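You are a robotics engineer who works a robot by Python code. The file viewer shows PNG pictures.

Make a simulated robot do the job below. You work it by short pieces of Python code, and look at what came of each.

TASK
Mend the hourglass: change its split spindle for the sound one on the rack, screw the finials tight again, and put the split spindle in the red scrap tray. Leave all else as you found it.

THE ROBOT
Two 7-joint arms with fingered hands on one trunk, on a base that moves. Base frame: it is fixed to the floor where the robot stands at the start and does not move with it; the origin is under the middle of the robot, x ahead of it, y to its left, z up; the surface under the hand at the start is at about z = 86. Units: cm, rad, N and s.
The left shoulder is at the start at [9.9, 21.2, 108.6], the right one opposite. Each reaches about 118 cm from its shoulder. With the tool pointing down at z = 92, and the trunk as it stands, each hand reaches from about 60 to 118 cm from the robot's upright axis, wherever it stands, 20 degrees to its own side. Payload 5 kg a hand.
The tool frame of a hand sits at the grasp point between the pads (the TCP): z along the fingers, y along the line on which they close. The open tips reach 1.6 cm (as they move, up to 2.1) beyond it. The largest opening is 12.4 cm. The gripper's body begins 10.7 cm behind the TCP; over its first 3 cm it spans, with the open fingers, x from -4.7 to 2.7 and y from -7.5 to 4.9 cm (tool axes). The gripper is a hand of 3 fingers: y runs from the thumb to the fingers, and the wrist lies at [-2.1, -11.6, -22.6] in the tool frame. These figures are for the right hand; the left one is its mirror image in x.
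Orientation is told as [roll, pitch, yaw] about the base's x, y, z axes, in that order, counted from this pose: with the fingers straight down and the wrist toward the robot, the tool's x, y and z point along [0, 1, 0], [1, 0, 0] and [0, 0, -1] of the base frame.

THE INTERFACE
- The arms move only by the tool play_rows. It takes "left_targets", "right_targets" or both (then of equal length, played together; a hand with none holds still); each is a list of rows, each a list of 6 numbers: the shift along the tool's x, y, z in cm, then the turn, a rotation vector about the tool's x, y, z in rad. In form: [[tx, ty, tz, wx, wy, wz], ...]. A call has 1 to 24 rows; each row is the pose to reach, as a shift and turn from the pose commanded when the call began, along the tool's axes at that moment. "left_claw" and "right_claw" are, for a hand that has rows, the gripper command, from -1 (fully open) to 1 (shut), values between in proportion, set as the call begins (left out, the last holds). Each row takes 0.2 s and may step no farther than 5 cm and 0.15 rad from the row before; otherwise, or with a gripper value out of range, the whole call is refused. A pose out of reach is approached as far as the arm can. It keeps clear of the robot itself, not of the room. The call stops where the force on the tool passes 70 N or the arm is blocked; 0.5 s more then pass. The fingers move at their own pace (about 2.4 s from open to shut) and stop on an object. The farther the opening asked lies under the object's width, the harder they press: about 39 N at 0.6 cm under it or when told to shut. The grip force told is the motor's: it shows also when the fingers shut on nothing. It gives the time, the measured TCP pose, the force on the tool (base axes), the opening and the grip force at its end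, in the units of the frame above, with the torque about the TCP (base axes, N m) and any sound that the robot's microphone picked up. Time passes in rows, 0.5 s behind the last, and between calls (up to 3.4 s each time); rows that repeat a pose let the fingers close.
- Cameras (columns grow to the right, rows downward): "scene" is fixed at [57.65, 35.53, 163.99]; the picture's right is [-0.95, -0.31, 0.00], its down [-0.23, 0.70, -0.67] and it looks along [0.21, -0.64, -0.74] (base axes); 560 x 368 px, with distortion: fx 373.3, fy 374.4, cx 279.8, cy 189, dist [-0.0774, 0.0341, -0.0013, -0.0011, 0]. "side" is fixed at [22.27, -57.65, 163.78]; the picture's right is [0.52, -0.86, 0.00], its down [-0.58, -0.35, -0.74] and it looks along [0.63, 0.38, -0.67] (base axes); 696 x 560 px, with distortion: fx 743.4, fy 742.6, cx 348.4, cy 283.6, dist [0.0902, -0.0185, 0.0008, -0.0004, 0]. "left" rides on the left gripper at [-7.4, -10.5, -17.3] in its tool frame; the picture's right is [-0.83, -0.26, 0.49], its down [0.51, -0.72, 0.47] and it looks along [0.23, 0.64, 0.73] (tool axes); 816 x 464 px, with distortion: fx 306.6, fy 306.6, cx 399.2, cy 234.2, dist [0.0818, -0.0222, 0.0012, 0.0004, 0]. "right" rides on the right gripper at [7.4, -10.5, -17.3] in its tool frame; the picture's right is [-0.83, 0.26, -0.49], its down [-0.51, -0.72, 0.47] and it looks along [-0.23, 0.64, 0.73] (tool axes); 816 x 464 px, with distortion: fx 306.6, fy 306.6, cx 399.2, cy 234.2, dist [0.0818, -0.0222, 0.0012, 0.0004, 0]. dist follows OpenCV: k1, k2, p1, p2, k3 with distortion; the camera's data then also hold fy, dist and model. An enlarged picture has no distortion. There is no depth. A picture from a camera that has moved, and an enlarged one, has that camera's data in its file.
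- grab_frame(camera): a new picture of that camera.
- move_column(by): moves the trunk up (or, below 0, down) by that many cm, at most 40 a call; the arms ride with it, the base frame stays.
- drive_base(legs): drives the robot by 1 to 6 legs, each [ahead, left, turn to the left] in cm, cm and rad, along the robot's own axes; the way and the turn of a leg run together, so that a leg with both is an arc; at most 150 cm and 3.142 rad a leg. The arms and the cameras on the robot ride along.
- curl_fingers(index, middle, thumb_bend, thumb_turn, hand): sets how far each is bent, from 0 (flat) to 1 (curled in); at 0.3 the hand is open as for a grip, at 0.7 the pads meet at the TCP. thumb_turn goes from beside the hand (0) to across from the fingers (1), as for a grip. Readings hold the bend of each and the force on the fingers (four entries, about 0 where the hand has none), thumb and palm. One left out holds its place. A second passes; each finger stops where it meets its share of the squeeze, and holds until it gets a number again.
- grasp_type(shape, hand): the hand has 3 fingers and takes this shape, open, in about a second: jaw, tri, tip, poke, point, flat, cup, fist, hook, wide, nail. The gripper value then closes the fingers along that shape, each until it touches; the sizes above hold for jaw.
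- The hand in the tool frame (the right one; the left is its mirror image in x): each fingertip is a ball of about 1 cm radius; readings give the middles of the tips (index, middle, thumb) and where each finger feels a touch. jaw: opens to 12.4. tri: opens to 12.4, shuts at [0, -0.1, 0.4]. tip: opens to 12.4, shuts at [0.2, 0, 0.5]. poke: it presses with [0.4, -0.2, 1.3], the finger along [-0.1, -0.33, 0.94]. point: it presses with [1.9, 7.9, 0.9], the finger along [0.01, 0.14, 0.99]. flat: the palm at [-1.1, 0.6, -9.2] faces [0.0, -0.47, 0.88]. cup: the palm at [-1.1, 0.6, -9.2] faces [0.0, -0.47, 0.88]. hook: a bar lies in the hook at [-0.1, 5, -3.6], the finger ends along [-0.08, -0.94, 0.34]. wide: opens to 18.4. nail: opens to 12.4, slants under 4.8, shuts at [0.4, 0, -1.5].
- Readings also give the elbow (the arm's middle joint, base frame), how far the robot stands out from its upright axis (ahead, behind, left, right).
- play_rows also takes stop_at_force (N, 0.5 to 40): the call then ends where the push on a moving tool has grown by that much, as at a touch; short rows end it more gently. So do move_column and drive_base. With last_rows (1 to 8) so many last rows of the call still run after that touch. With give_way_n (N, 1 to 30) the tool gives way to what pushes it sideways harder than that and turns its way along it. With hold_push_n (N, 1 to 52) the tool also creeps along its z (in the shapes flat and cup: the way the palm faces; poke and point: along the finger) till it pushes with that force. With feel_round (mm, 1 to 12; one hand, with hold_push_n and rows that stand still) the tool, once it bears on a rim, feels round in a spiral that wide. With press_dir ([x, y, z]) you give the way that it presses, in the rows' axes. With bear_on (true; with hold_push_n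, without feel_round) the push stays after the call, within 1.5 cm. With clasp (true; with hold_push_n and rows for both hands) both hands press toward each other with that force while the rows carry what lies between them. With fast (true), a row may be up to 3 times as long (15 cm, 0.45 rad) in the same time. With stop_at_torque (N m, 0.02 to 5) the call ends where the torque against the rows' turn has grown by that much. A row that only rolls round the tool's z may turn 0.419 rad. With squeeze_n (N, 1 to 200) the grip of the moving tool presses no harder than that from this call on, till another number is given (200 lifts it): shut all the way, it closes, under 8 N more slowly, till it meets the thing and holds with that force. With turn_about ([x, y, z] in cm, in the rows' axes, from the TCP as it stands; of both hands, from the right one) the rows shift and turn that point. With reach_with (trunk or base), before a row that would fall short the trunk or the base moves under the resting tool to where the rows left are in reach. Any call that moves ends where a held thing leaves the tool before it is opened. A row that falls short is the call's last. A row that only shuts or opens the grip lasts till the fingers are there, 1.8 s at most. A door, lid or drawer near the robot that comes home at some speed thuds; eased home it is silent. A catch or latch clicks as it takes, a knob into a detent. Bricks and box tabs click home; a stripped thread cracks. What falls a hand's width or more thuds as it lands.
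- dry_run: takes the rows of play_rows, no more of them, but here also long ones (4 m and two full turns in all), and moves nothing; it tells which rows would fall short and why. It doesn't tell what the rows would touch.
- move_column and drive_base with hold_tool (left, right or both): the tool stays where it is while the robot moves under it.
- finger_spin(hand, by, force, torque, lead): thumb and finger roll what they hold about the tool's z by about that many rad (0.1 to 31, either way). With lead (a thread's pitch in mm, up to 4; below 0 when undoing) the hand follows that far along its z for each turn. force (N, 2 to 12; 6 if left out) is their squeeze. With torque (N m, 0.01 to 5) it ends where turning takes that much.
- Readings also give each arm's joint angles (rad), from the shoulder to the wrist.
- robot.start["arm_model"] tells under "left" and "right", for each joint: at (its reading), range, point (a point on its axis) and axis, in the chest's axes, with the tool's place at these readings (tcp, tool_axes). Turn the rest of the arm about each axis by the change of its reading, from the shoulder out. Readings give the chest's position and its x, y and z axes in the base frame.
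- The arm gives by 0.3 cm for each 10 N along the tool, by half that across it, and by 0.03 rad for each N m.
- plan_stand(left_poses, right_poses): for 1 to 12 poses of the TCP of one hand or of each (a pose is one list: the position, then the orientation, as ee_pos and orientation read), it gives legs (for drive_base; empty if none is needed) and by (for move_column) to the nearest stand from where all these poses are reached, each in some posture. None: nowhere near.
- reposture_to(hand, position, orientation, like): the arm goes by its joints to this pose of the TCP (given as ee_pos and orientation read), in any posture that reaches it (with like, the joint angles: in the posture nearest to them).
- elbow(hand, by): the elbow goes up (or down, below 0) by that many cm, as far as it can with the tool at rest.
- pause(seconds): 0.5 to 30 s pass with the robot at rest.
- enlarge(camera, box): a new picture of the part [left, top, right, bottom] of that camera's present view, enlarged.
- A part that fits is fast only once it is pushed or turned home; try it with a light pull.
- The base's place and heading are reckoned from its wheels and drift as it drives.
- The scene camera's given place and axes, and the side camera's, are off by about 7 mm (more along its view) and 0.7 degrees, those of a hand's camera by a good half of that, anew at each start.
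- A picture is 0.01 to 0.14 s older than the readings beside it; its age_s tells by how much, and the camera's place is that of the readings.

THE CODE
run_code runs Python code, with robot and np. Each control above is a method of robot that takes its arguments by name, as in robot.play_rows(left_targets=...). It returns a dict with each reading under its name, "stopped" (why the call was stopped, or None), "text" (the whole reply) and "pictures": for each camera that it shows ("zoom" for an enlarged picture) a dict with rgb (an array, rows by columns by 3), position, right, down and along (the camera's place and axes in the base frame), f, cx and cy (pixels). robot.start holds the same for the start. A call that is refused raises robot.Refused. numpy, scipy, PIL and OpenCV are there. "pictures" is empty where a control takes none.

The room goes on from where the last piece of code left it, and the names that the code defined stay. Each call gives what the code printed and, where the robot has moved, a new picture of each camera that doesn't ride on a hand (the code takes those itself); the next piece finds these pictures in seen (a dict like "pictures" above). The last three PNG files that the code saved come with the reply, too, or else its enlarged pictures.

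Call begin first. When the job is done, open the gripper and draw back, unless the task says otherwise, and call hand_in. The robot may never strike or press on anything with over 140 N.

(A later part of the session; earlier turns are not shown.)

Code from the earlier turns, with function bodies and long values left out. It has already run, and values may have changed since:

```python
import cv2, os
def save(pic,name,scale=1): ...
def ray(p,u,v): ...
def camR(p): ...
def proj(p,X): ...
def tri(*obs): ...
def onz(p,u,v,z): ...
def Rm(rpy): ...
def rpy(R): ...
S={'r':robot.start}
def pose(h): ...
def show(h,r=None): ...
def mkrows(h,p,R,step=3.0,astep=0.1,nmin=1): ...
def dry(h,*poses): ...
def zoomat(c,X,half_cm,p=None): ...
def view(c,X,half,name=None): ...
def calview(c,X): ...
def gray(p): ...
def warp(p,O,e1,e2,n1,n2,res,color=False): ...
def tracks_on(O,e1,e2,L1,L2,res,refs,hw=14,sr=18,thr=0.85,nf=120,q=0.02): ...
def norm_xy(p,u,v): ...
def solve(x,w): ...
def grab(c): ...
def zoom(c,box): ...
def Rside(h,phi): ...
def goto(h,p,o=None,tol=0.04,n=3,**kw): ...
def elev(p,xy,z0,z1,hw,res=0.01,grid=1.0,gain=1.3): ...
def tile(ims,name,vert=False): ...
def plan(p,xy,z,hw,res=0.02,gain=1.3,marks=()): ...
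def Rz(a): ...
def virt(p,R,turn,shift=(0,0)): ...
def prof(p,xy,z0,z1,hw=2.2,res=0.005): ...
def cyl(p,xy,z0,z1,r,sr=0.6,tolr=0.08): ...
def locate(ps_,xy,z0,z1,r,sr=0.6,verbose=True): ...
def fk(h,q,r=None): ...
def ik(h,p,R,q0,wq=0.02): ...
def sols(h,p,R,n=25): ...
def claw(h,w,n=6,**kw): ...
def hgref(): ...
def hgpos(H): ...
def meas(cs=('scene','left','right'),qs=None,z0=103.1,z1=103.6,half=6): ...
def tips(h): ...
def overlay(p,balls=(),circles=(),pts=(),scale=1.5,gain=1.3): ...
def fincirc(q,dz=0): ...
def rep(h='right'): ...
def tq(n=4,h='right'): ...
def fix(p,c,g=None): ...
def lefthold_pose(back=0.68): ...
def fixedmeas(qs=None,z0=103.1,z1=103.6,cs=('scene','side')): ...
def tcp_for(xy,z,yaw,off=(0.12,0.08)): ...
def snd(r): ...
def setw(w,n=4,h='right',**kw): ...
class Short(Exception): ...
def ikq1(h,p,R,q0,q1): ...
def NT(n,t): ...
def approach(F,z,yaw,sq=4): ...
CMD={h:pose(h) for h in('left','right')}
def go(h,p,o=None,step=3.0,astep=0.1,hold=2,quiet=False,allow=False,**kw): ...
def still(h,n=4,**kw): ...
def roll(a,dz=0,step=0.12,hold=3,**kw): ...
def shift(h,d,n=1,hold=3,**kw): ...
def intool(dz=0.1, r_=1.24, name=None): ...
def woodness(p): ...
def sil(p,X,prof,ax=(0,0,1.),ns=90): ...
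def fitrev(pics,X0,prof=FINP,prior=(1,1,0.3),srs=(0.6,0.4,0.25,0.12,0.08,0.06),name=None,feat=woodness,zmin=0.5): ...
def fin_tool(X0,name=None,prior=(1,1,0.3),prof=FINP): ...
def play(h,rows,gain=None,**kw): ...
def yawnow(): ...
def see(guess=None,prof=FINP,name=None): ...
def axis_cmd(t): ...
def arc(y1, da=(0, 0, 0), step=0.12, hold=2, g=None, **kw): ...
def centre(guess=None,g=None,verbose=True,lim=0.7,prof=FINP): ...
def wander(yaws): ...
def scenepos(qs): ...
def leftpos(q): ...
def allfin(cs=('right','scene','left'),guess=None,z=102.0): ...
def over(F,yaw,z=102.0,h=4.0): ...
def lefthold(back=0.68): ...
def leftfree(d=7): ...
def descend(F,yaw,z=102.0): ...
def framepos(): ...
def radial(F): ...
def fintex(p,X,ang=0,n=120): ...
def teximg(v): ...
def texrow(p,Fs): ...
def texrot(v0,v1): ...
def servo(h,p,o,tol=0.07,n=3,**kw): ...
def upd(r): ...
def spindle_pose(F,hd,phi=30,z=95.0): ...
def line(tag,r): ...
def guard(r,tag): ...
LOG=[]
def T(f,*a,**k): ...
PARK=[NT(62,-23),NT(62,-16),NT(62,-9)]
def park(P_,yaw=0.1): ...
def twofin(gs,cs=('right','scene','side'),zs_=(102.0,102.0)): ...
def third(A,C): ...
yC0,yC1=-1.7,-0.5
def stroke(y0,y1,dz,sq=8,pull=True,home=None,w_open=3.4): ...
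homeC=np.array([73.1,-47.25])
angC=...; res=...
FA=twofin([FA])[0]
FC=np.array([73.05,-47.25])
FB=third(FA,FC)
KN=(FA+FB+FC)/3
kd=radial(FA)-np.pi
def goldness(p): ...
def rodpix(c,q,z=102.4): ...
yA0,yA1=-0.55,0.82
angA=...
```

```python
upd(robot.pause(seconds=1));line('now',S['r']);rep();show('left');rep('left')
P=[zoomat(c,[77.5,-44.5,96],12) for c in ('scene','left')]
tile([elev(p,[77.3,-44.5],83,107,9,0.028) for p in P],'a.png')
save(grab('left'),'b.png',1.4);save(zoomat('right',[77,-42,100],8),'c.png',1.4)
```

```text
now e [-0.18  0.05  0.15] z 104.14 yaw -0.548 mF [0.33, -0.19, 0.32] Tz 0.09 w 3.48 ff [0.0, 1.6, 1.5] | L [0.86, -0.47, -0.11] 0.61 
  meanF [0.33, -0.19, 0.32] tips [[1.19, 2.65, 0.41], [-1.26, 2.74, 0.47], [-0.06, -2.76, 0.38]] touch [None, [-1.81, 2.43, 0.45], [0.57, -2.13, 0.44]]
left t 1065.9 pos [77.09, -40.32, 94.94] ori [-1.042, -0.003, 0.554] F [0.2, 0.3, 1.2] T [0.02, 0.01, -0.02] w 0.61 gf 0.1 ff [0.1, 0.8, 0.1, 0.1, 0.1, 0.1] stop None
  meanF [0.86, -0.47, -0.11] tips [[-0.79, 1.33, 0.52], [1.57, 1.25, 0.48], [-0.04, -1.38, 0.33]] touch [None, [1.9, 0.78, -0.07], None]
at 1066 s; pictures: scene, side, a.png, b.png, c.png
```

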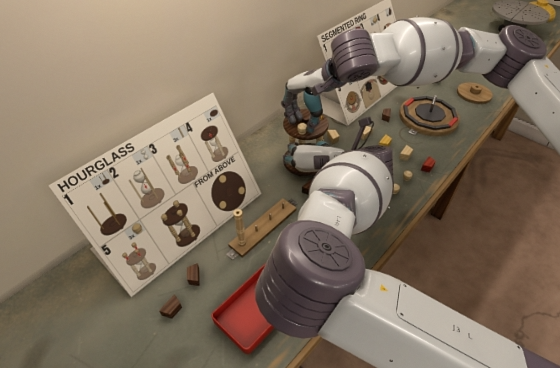

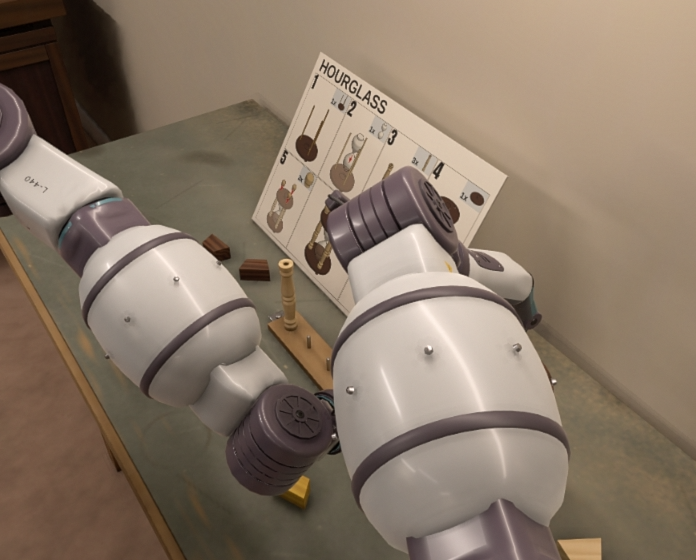

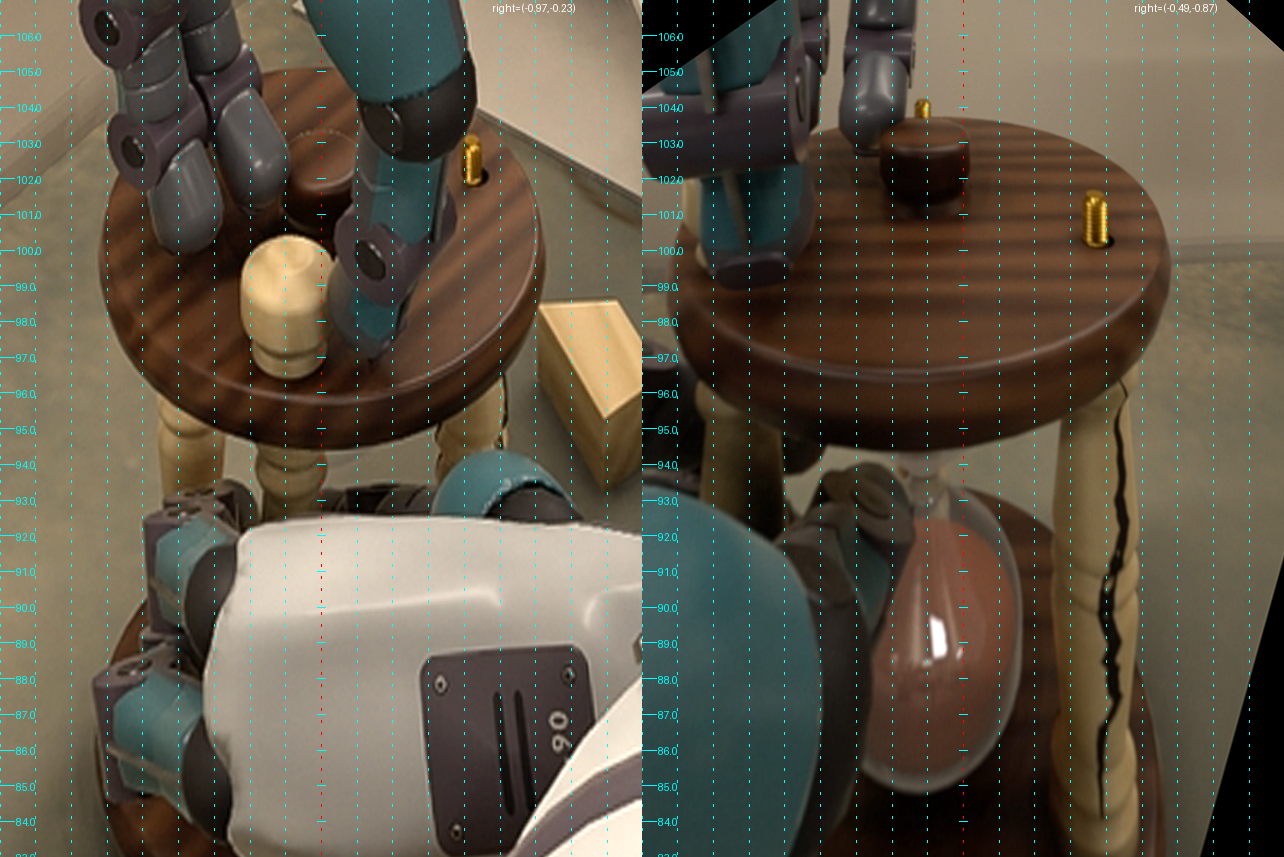

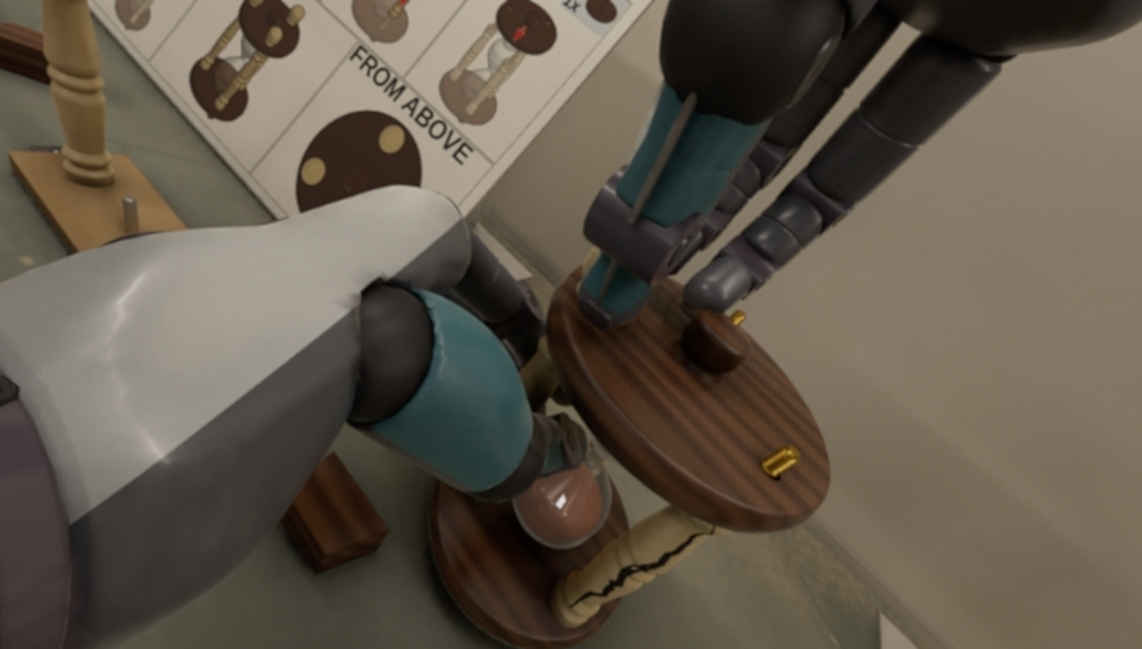

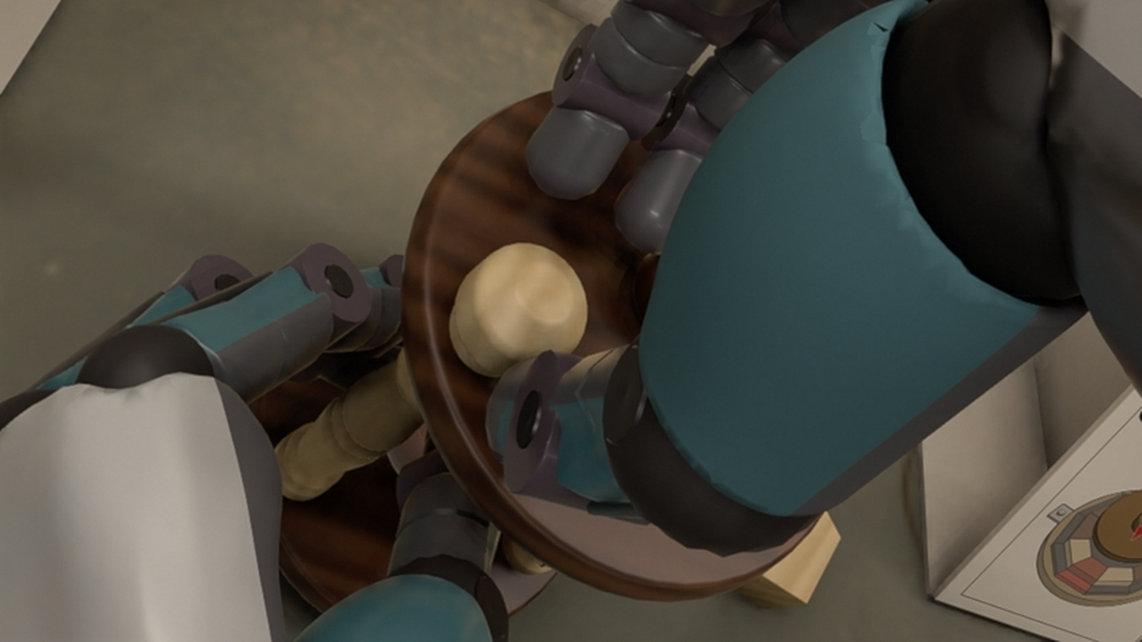

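```python
line('up',shift('right',[0,0,3.5],n=7,hold=2))
CMD['left']=pose('left')
setw(3.4,6,'left');show('left');rep('left')
p,R=CMD['left'];go('left',p-7*R[:,2],R,step=0.8,stop_at_force=3)
go('right',[72,-52,114],[0,0,0.3]);go('right',[68,-58,114],[0,0,0.7])
zsd=zoom('side',[420,310,600,510]);save(zsd,'a.png')
save(zoomat('left',[77.3,-44,96],11),'b.png',1.3)
```

```text
up e [-0.18 -0.12  0.1 ] z 107.59 yaw -0.552 mF [-0.14, 0.16, -0.04] Tz 0.02 w 3.46 ff [0.0, 0.1, 0.1] | L [0.79, 0.69, 0.06] 0.63 
left t 1069.7 pos [77.07, -40.3, 94.96] ori [-1.042, -0.003, 0.554] F [0.5, -0.3, 0.2] T [-0.02, -0.02, -0.01] w 3.37 gf 0.1 ff [0.0, 0.0, 0.0, 0.0, 0.0, 0.0] stop None
  meanF [0.03, -0.07, 0.12] tips [[-0.79, 2.64, 0.45], [1.63, 2.69, 0.49], [-0.04, -2.76, 0.29]] touch None
left t 1073.4 pos [73.98, -35.08, 98.43] ori [-1.042, -0.001, 0.554] F [0.4, 0.5, 0.3] T [0.02, 0.03, 0.01] w 3.37 gf 0.0 ff [0.1, 0.0, 0.0, 0.0, 0.0, 0.0] stop None
right t 1075.8 pos [71.94, -52.19, 114.14] ori [-0.004, -0.003, 0.303] F [0.7, 0.5, 0.6] T [-0.03, -0.04, 0.05] w 3.46 gf 0.1 ff [0.0, 0.0, 0.1, 0.1, 0.1, 0.0] stop None
right t 1077.5 pos [68.03, -58.15, 114.03] ori [0.0, -0.003, 0.7] F [0.4, -0.2, -0.9] T [-0.01, 0.02, 0.0] w 3.46 gf 0.1 ff [0.0, 0.0, 0.0, 0.1, 0.0, 0.1] stop None
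at 1077 s; pictures: scene, side, a.png, b.png
```

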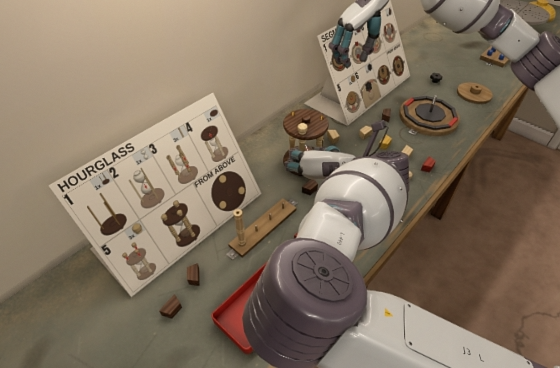

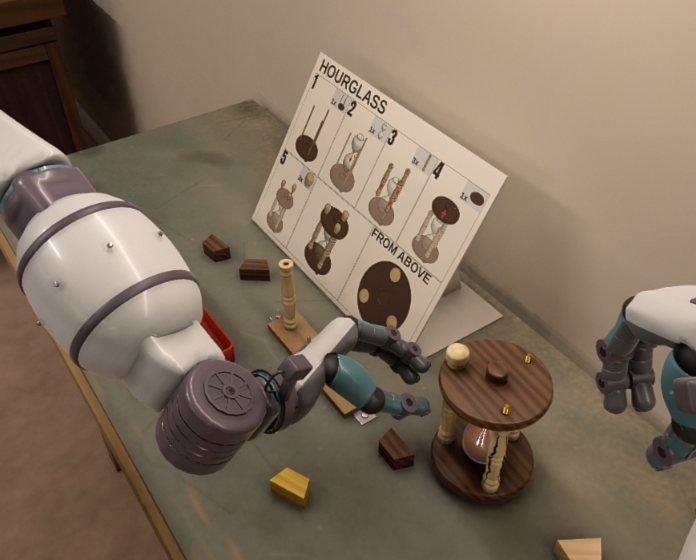

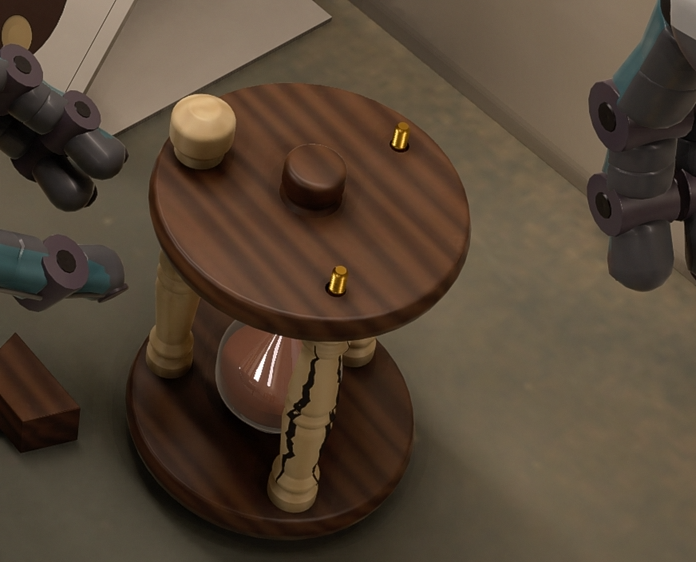

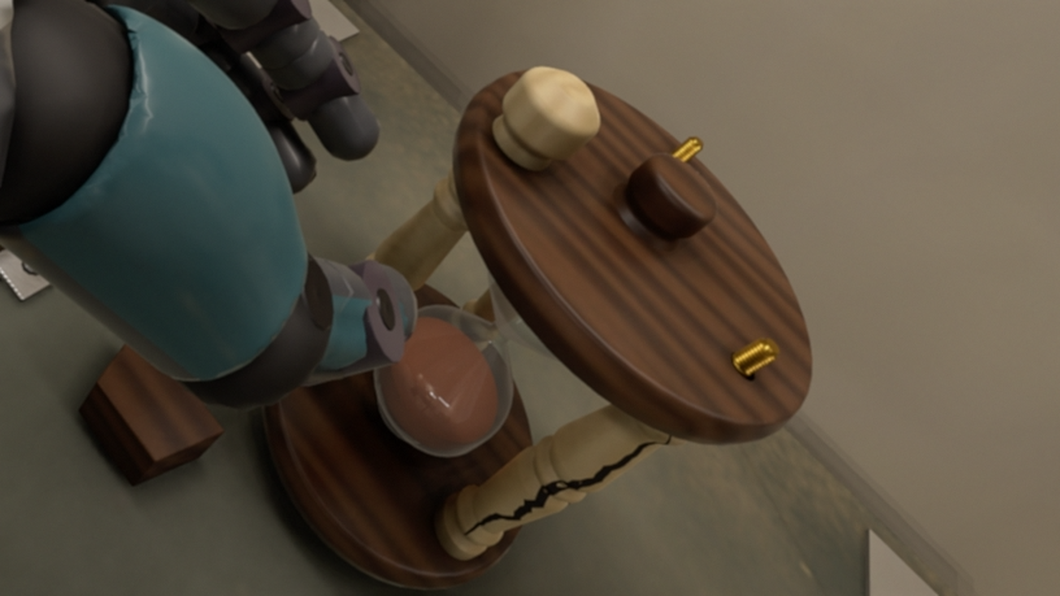

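```python
RODP=[(0.29,0.0),(0.29,0.85),(0.19,1.0)]
def rodfit(q,cs=('right','scene','side'),z=101.85,name=None,half=1.6,prior=(1,1,0.3)):
    pics=[zoomat(c,np.r_[q,z+0.5],half) for c in cs]
    ob=[]
    for p in pics:
        g=(goldness(p)>0.5).astype(np.uint8);n,lab,st,cen=cv2.connectedComponentsWithStats(cv2.morphologyEx(g,cv2.MORPH_CLOSE,np.ones((7,7),np.uint8)))
        if n>1: ob.append(onz(p,*cen[1+st[1:,4].argmax()],z+0.5))
    X0=np.mean(ob,0)-[0,0,0.5] if ob else np.r_[q,z]
    return fitrev(pics,X0,RODP,prior=prior,srs=(0.25,0.15,0.1,0.06,0.04),feat=goldness,zmin=0.25,name=name)
FA=twofin([onz(zsd,203,112,104.2)[:2]])[0]
XB,n=rodfit(onz(zsd,402,135,102.4)[:2],name='a.png');XC_,n2=rodfit(onz(zsd,338,278,102.4)[:2],name='b.png');print(XB,n,XC_,n2)
FB,FC=XB[:2],XC_[:2];KN=(FA+FB+FC)/3
print(KN,np.degrees([radial(F) for F in (FA,FB,FC)]),[np.linalg.norm(a_-b_) for a_,b_ in ((FA,FB),(FB,FC),(FA,FC))])
for hd_ in (-25,-15):
    PS,RS=spindle_pose(FC,hd_,28,95.2)
    dry('left',([68,-35,101],Rside(-45,30)),(PS-9*RS[:,2],RS),(PS-4*RS[:,2],RS),(PS,RS))
```

```text
[ 76.72 -38.74 101.85] 95
[ 81.26 -45.37 101.69] 106 [ 73.3  -45.96 101.7 ] 103
[ 77.09 -43.36] [  94.59  -25.74 -145.51] [np.float64(8.02709513952645), np.float64(7.982366469519186), np.float64(7.99264911579463)]
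every row is in reach
left fingertips at the last pose, as now bent (base frame): [[74.8, -43.9, 95.7], [73.8, -43.3, 93.6], [72.0, -48.5, 95.1]]
every row is in reach
left fingertips at the last pose, as now bent (base frame): [[74.4, -43.6, 95.7], [73.3, -43.2, 93.6], [72.5, -48.7, 95.1]]
at 1077 s; pictures: scene, side
```

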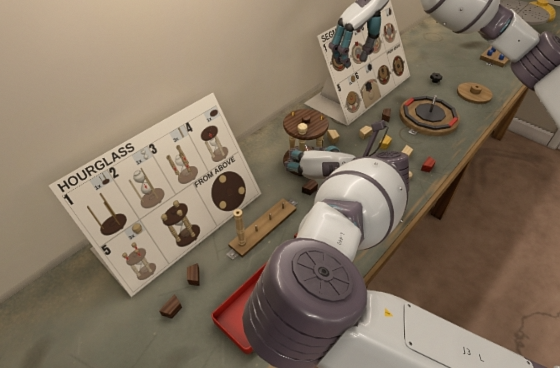

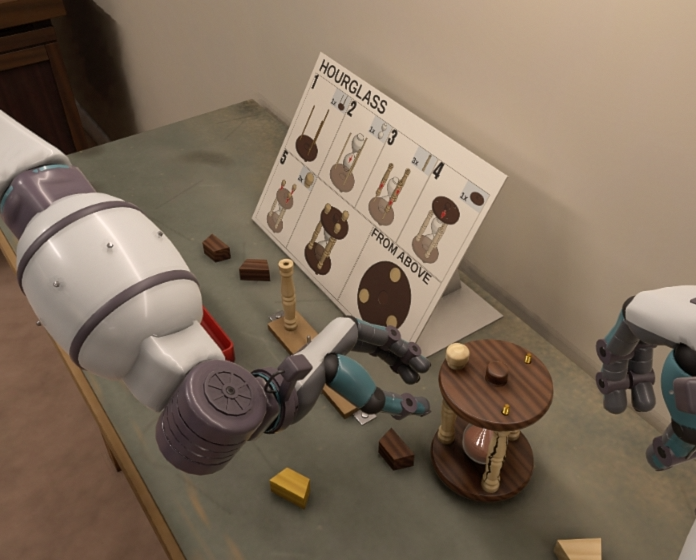

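```python
PS,RS=spindle_pose(FC+[-0.05,0.08],-14,28,94.85)
go('left',[68,-35,101],Rside(-45,30));go('left',PS-9*RS[:,2],RS)
print(S['r']['left_joint angles'])
setw(3.1,4,'left')
servo('left',PS-3.2*RS[:,2],RS,step=1.5)
print(rodfit(FC,('left',)),rodfit(FB,('left',)))
T_=tips('left')
overlay(zoomat('side',np.r_[FC,95],6),[(t,0.95) for t in T_],[(np.r_[FC,95],0.95)],scale=1.2).save('a.png')
overlay(zoomat('scene',np.r_[FC,95],6),[(t,0.95) for t in T_],[(np.r_[FC,95],0.95)]).save('b.png')
save(grab('left'),'c.png')
```

```text
left t 1078.6 pos [68.17, -34.79, 101.27] ori [-1.048, 0.003, 0.786] F [-0.1, -0.1, 0.3] T [-0.03, -0.03, 0.01] w 3.37 gf 0.0 ff [0.1, 0.1, 0.1, 0.1, 0.0, 0.1] stop None
left t 1080.7 pos [65.2, -43.95, 98.94] ori [-1.087, 0.001, 1.33] F [0.6, -0.3, 0.2] T [-0.01, 0.01, 0.0] w 3.37 gf 0.0 ff [0.0, 0.1, 0.0, 0.1, 0.0, 0.0] stop None
[2.559, -0.271, -1.972, 1.485, -1.958, 2.018, 0.464]
left servo err [-0.07  0.09 -0.01] [-1.082, 0.001, 1.323] [0.36, 0.06, 0.02]
(array([ 73.52, -45.64, 101.86]), 49) (array([ 81.37, -45.04, 101.81]), 38)
at 1086 s; pictures: scene, side, a.png, b.png, c.png
```

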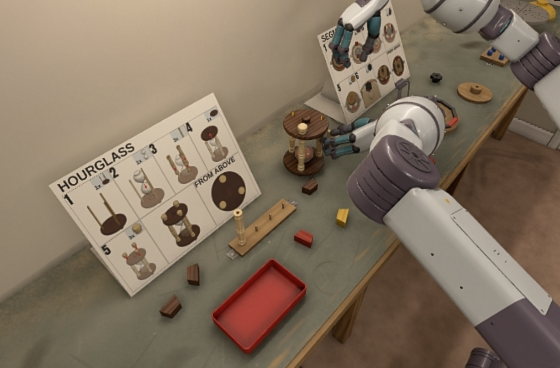

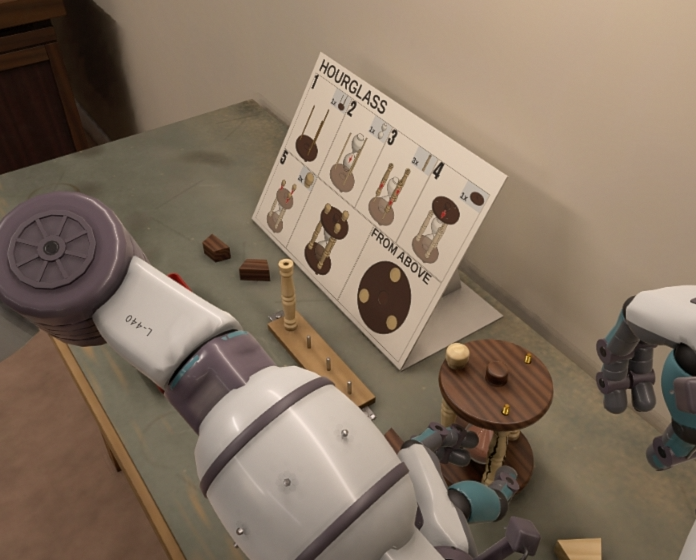

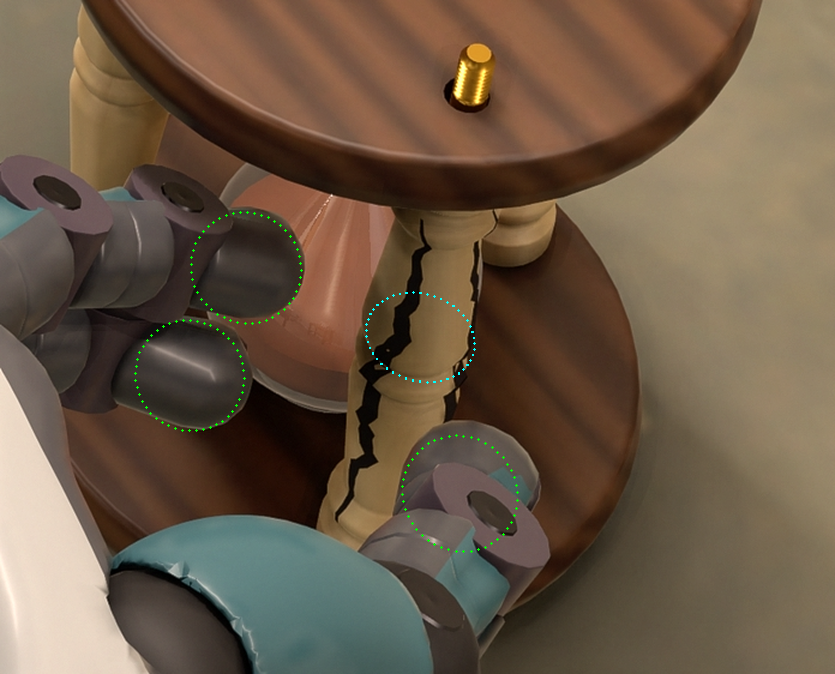

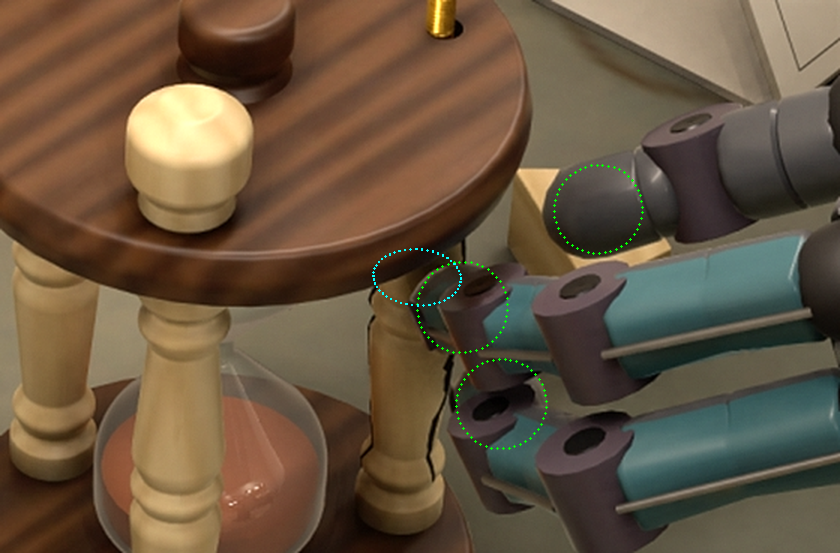

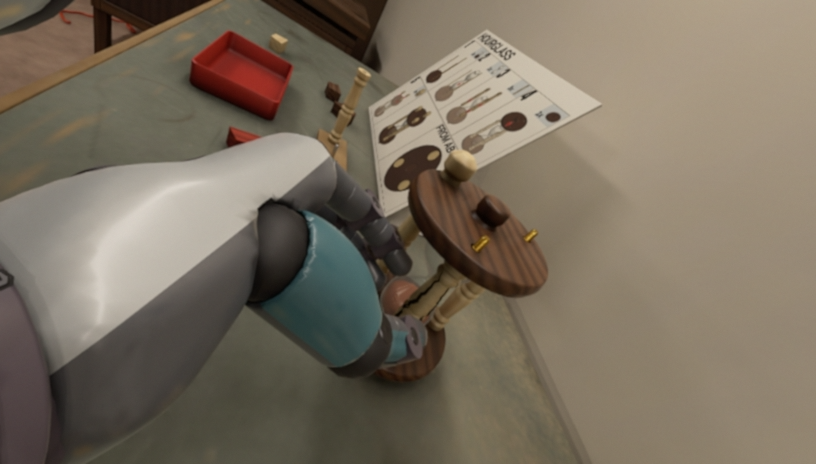

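```python
PS,RS=spindle_pose([73.25,-45.83],-14,28,94.85);PS=PS-0.15*np.array([np.cos(np.radians(-14)),np.sin(np.radians(-14)),0])
go('left',PS,RS,step=0.6,stop_at_force=2)
servo('left',PS,RS,n=1)
setw(0.9,8,'left',squeeze_n=4);show('left');rep('left')
setw(0.9,5,'left',squeeze_n=9);show('left');rep('left')
FA=twofin([FA])[0];XC_,n2=rodfit(FC);print(XC_,n2);FC=XC_[:2];FB=third(FA,FC);KN=(FA+FB+FC)/3
kd=radial(FA)-np.pi;yA0=kd+1.05;yA1=kd+2.45;print(yA0,yA1)
d=dry('right',(over(FA,0.4,h=7),[0,0,0.4]),(over(FA,0.4,h=0),[0,0,0.4]),*[(over(FA,y,h=0),[0,0,y]) for y in (yA1,0.2,0,-0.2,yA0)])
save(zoomat('side',np.r_[FC,95],6),'a.png');save(zoomat('scene',np.r_[FC,95],6),'b.png',1.5)
```

```text
left t 1087.5 pos [73.04, -45.96, 94.8] ori [-1.082, 0.001, 1.323] F [-0.4, 0.3, 0.9] T [0.0, 0.0, -0.01] w 3.18 gf 0.0 ff [0.1, 0.0, 0.0, 0.1, 0.0, 0.1] stop None
left servo err [ 0.04 -0.06  0.03] [-1.083, -0.001, 1.324] [-0.43, 0.29, -0.26]
left t 1091.3 pos [72.78, -45.71, 94.82] ori [-1.082, 0.0, 1.324] F [-0.2, 0.6, 0.3] T [0.01, 0.0, 0.0] w 1.46 gf 4.2 ff [2.5, 1.3, 0.1, 0.0, 3.3, 0.0] stop None
  meanF [0.11, 0.15, -0.1] tips [[-0.84, 1.55, 0.53], [1.65, 1.76, 0.49], [-0.05, -1.83, 0.26]] touch [[-0.73, 0.89, 0.22], [1.38, 0.88, 0.77], [-0.01, -0.92, 0.31]]
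left t 1092.4 pos [72.78, -45.73, 94.8] ori [-1.082, 0.0, 1.324] F [0.4, -0.1, -0.4] T [-0.03, 0.05, 0.0] w 1.33 gf 9.1 ff [5.5, 2.8, 0.0, 0.0, 8.2, 0.1] stop None
  meanF [0.45, 0.23, -0.35] tips [[-0.89, 1.62, 0.44], [1.59, 1.64, 0.5], [0.0, -1.7, 0.36]] touch [[-0.83, 0.89, 0.32], [1.37, 0.9, 0.8], [0.0, -0.89, 0.29]]
[ 76.73 -38.66 101.98] 93
[ 73.28 -45.88 101.8 ] 99
-0.4427624776312713 0.9572375223687288
every row is in reach
right fingertips at the last pose, as now bent (base frame): [[79.4, -38.4, 103.3], [78.4, -40.6, 103.2], [73.9, -37.1, 103.3]]
at 1092 s; pictures: scene, side, a.png, b.png
```

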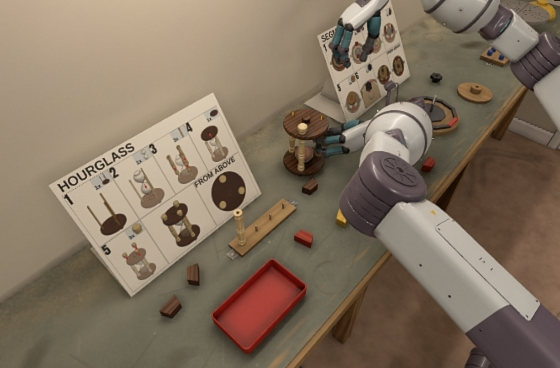

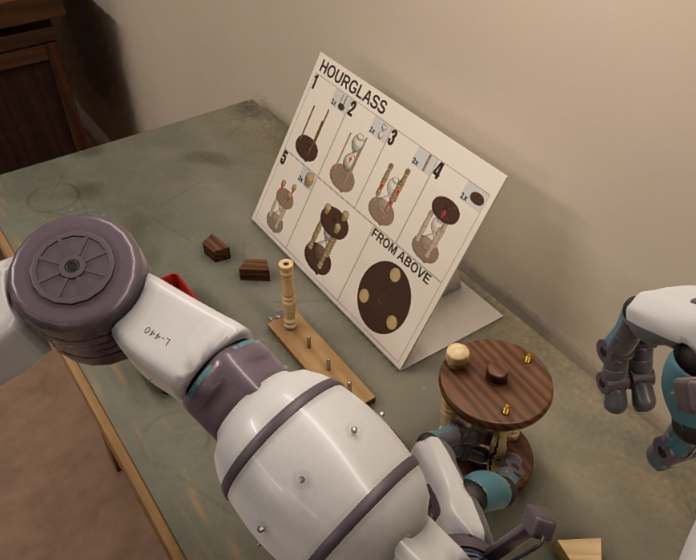

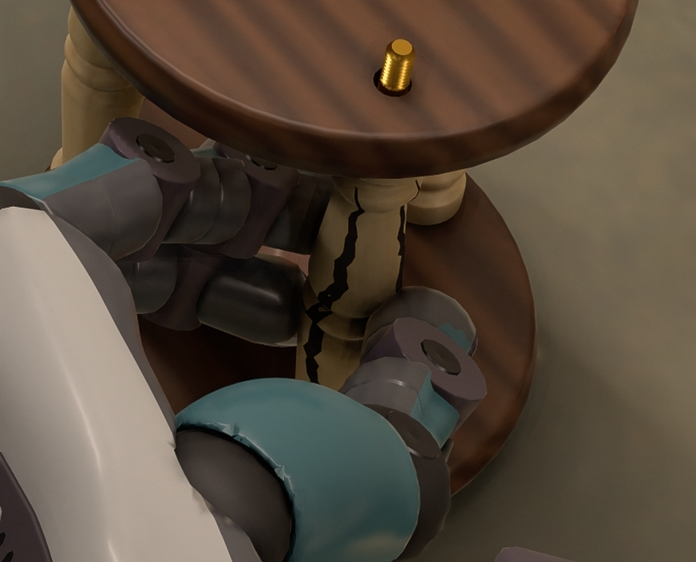

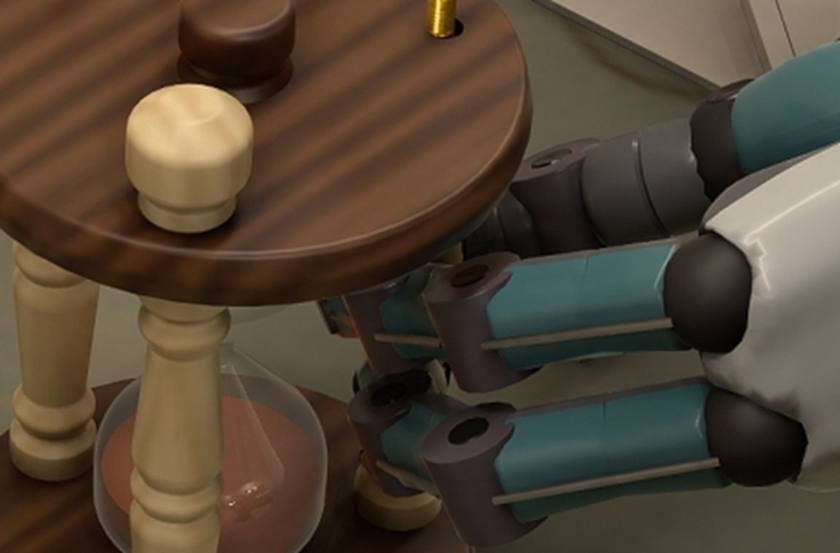

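```python
_guard=guard
def guard(r,tag):
    _guard(r,tag);ff=r['left_finger forces']
    if LHOLD and (r['left_gripper_width']<0.98 or ff[4]<2): line(tag,r);rep('left');raise Short('left grip')
LHOLD=True
go('right',[74,-48,114],[0,0,0.4]);go('right',over(FA,yA0,h=6),[0,0,yA0]);show('left')
descend(FA,yA0,102.0)
homeA=see()[1][:2];angA=3.2+2.3
for i in range(3):
    stroke(yA0,yA1,0.022,sq=8,pull=False,home=homeA);angA+=yA1-yA0;print(rodpix('left',FB),S['r']['left_finger forces'])
save(zoomat('left',np.r_[KN,102],6),'b.png');save(zoomat('scene',np.r_[KN,100],8),'a.png',1.5)
```

```text
right t 1094.1 pos [73.92, -47.98, 113.84] ori [0.002, 0.0, 0.405] F [-0.3, -0.4, 0.9] T [-0.01, -0.01, -0.01] w 3.46 gf 0.0 ff [0.1, 0.0, 0.0, 0.0, 0.0, 0.0] stop None
right t 1096.6 pos [76.58, -38.63, 109.82] ori [0.001, 0.002, -0.439] F [-0.3, 0.5, 0.3] T [-0.01, 0.0, -0.02] w 3.46 gf 0.0 ff [0.0, 0.0, 0.0, 0.1, 0.0, 0.0] stop None
left t 1096.6 pos [72.79, -45.7, 94.77] ori [-1.082, 0.0, 1.324] F [-0.3, 0.5, -0.7] T [-0.03, 0.06, 0.0] w 1.34 gf 8.7 ff [5.3, 3.1, 0.0, 0.1, 8.4, 0.0] stop None
 seen [-0.12 -0.13  4.31] [ 76.5  -38.65 102.08] 46
 seen [0.03 0.29 1.82] [ 76.58 -38.65 102.09] 60
X [ 76.58 -38.65 102.1 ] F0 [-0.29, 0.12, 0.02] F1 [-2.45, 0.52, 1.79] tz -0.01 L 1.44
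(array([ 81.36, -44.99]), np.int32(6213)) [4.6, 3.9, 0.0, 0.1, 7.8, 0.0]
X [ 76.31 -38.75 102.09] F0 [0.68, -0.22, 0.02] F1 [-1.75, 1.05, 0.78] tz -0.01 L 1.35
(array([ 81.17, -44.78]), np.int32(6409)) [4.9, 3.3, 0.0, 0.1, 7.8, 0.1]
X [ 76.11 -38.6  101.93] F0 [-0.88, 0.73, 0.01] F1 [-1.91, 0.96, 1.01] tz 0.00 L 1.32
(array([ 81.37, -44.42]), np.int32(5420)) [6.2, 3.2, 0.1, 0.0, 7.2, 0.1]
at 1131 s; pictures: scene, side, b.png, a.png
```

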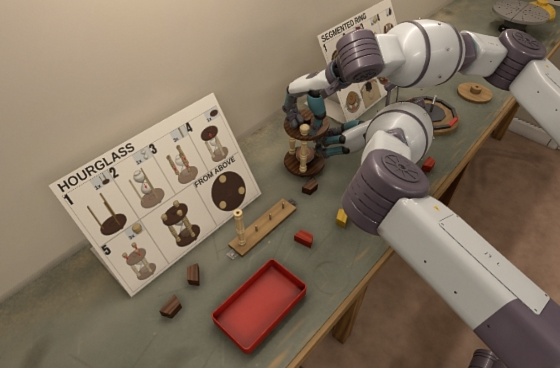

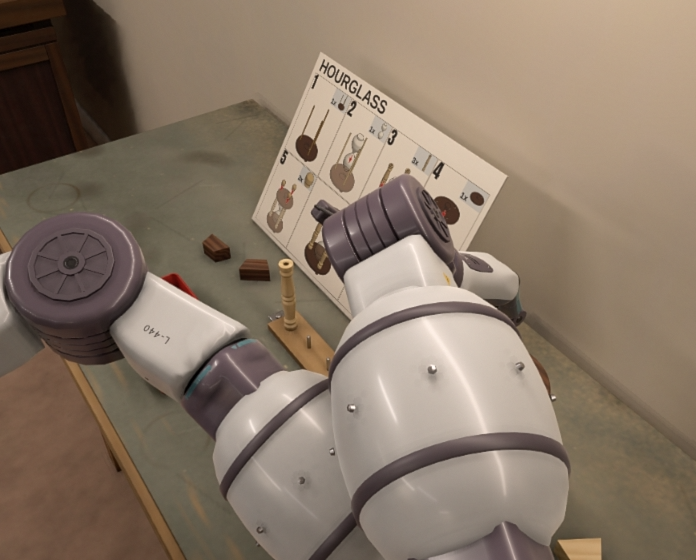

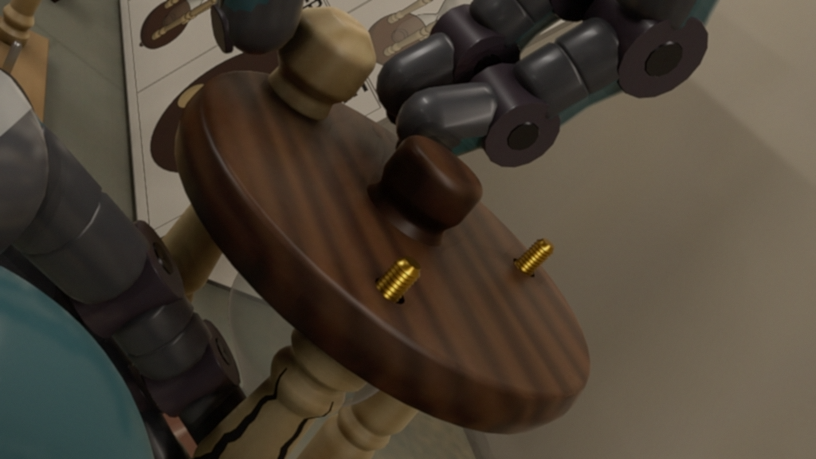

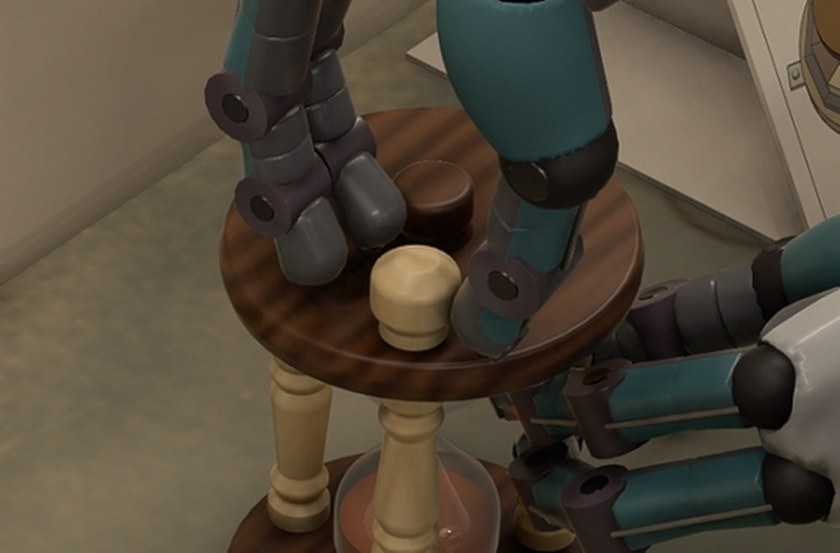

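```python
def rods_px():
    p=zoom('left',[420,180,600,282]);g=(goldness(p)>0.5).astype(np.uint8)
    n,lab,st,cen=cv2.connectedComponentsWithStats(cv2.morphologyEx(g,cv2.MORPH_CLOSE,np.ones((7,7),np.uint8)))
    i=1+np.argsort(-st[1:,4])[:2];return np.array(sorted([onz(p,*cen[j],102.4)[:2].tolist() for j in i])).ravel()
print(rods_px())
yA0,yA1=-0.33,1.02
arc(yA0);t,X=centre();centre();print(rods_px())
line('grip',setw(1.0,6,squeeze_n=8));print(rods_px());rep()
for i in range(4):
    line('turn',arc(yawnow()+(yA1-yA0)/4,(0,0,0.006),step=0.115,hold=3));print(rods_px(),S['r']['left_ft_torque'],S['r']['right_ft_torque'])
line('open',setw(3.4,4));print(rods_px());print(see())
angA+=yA1-yA0
```

```text
[ 73.45 -45.65  81.31 -44.41]
 seen [ 0.12 -0.27  1.92] [ 75.79 -38.52 102.  ] 56
 seen [-0.02  0.14  1.88] [ 75.77 -38.46 102.02] 66
[ 73.53 -45.61  81.29 -44.41]
grip e [-0.13  0.24 -0.05] z 103.79 yaw -0.333 mF [0.25, 0.18, 0.07] Tz -0.05 w 2.06 ff [2.3, 0.5, 2.9] | L [-0.32, 0.37, -0.59] 1.29 
[ 73.55 -45.59  81.33 -44.38]
  meanF [0.25, 0.18, 0.07] tips [[1.15, 1.98, 0.52], [-1.34, 1.87, 0.45], [-0.05, -1.98, 0.28]] touch [[0.74, 1.25, 0.55], [-0.65, 1.13, 0.4], [0.03, -1.06, 0.31]]
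turn e [0.07 0.14 0.14] z 103.99 yaw 0.01 mF [-0.24, 0.23, 0.53] Tz -0.01 w 1.66 ff [3.4, 2.2, 4.7] | L [0.54, 0.49, -0.75] 1.29 
[ 73.67 -45.61  81.38 -44.36] [0.0, 0.05, 0.0] [-0.02, -0.01, -0.01]
turn e [-0.1   0.12  0.13] z 103.98 yaw 0.345 mF [-0.04, 0.28, 0.51] Tz -0.03 w 1.62 ff [4.1, 1.8, 4.8] | L [0.03, 0.2, -0.56] 1.29 
[ 73.61 -45.66  81.29 -44.31] [0.03, 0.02, -0.04] [-0.01, -0.01, -0.03]
turn e [ 0.03  0.1  -0.03] z 103.83 yaw 0.676 mF [-0.14, 0.35, -0.36] Tz 0.02 w 1.86 ff [3.0, 1.7, 4.0] | L [-0.01, -0.07, -0.14] 1.19 
[ 73.57 -45.73  81.28 -44.29] [0.0, 0.02, -0.01] [0.03, -0.03, 0.02]
turn e [ 0.03  0.09 -0.  ] z 103.86 yaw 1.019 mF [-0.67, 0.8, 0.13] Tz -0.03 w 1.76 ff [4.2, 1.7, 4.0] | L [0.13, 0.11, -0.91] 1.2 
[ 73.64 -45.74  81.26 -44.29] [0.02, 0.04, -0.04] [0.02, -0.02, -0.03]
open e [-0.08  0.09  0.06] z 103.92 yaw 1.019 mF [-0.19, 0.33, 0.22] Tz 0.01 w 3.48 ff [0.0, 0.0, 0.1] | L [0.1, 0.03, -0.87] 1.22 
[ 73.59 -45.68  81.22 -44.23]
(array([0.21, 0.28, 1.84]), array([ 75.59, -38.36, 102.08]), 53)
at 1143 s; pictures: scene, side, 1470_zoom.png, 1472_zoom.png, 1474_zoom.png
```

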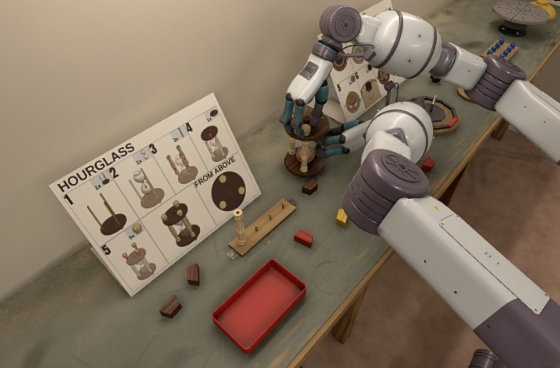

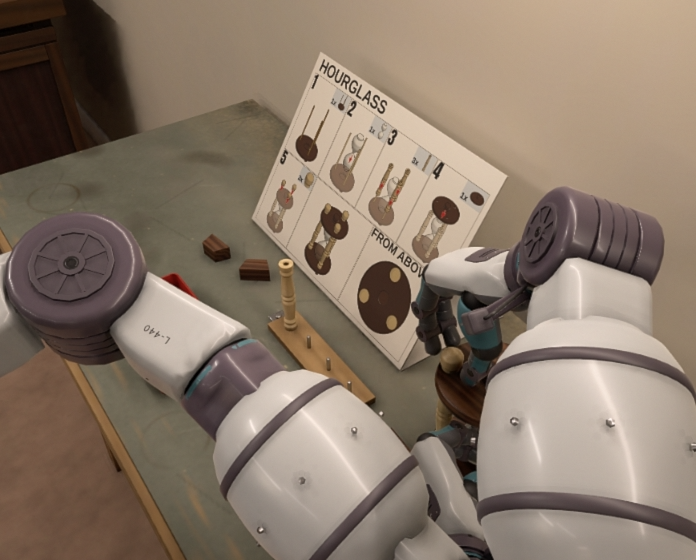

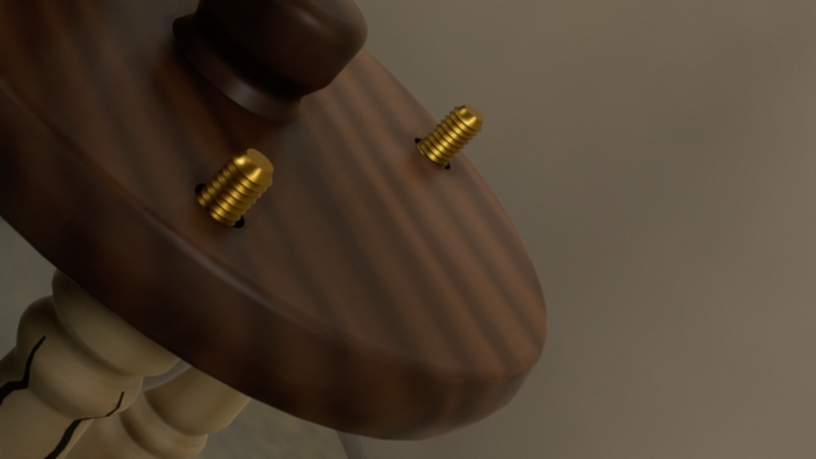

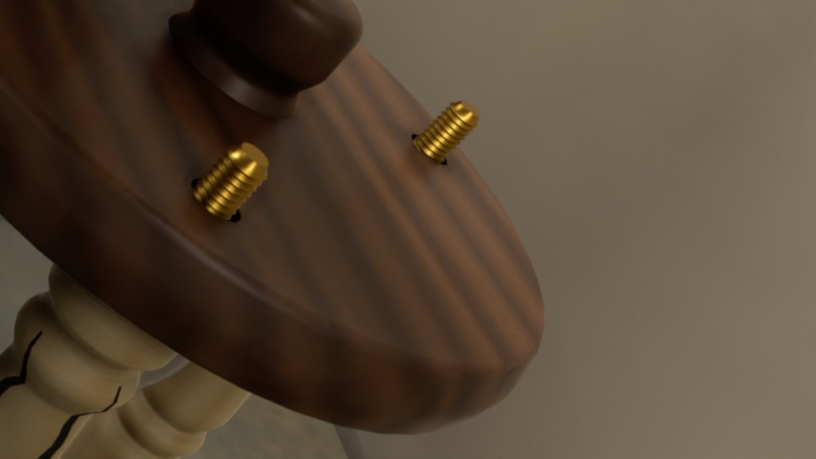

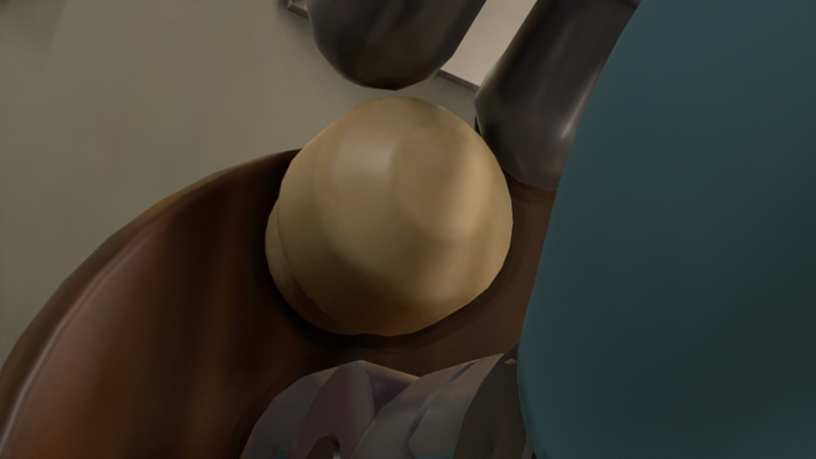

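```python
def stroke(y0,y1,dz,sq=8,pull=True,da=(0,0),w_open=3.4,press=0.0,ynext=None):
    t,X=centre(verbose=False)
    r=setw(1.0,6,squeeze_n=sq);F0=r['right_mean force'];guard(r,'grip');ff=r['right_finger forces']
    if min(ff[0],ff[1],ff[4])<0.4: line('weak',r)
    r=arc(y1,lambda f:np.r_[np.array(da)*f,dz*f-press],step=0.145,hold=3);F1=r.get('right_mean force');tz=r['right_ft_torque'][2];guard(r,'turn')
    s='X %s F0 %s F1 %s tz %.2f L %s'%(X,F0,F1,tz,r['left_gripper_width'])
    up=-press
    if pull:
        for k in range(4):
            st=0.15+(press if k==0 else 0)
            r=shift('right',[0,0,st],hold=4);up+=st;s+=' pull %.1f'%r['right_mean force'][2]
            if r['right_mean force'][2]<-1.1: break
        else:
            print(s,'FREE?');return 'free'
        shift('right',[0,0,-up],hold=1);up=0
    setw(w_open,3);arc(y0 if ynext is None else ynext,(0,0,-up),step=0.145);print(s);LOG.append(X)
def rangeA(XA):
    B=third(np.array(XA[:2]),FC);K=(np.array(XA[:2])+B+FC)/3;d=K-XA[:2];kd=np.arctan2(d[1],d[0]);return kd+1.05,kd+2.42
yA0,yA1=rangeA([75.6,-38.36]);arc(yA0)
for i in range(4):
    stroke(yA0,yA1,0.022,pull=False,press=0.1);angA+=yA1-yA0
print(angA,yA0,yA1,see())
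```

```text
X [ 75.49 -38.49 102.06] F0 [0.47, -0.58, 0.27] F1 [-0.48, 0.15, 3.16] tz -0.03 L 1.27
X [ 75.34 -38.33 102.07] F0 [0.18, 0.06, 0.08] F1 [-0.71, -0.31, 0.81] tz -0.03 L 1.1
X [ 75.11 -38.36 102.18] F0 [0.12, -0.19, 0.06] F1 [-0.03, 0.31, 3.23] tz 0.03 L 1.22
X [ 74.9  -38.36 102.13] F0 [0.71, 0.09, 0.2] F1 [-0.71, 1.32, 0.43] tz 0.00 L 1.25
16.529999999999998 -0.29605054767781214 1.0739494523221877 (array([ 0.04, -0.01,  1.92]), array([ 74.48, -38.18, 102.17]), 64)
at 1184 s; pictures: scene, side, 1492_zoom.png, 1499_zoom.png, 1506_zoom.png
```

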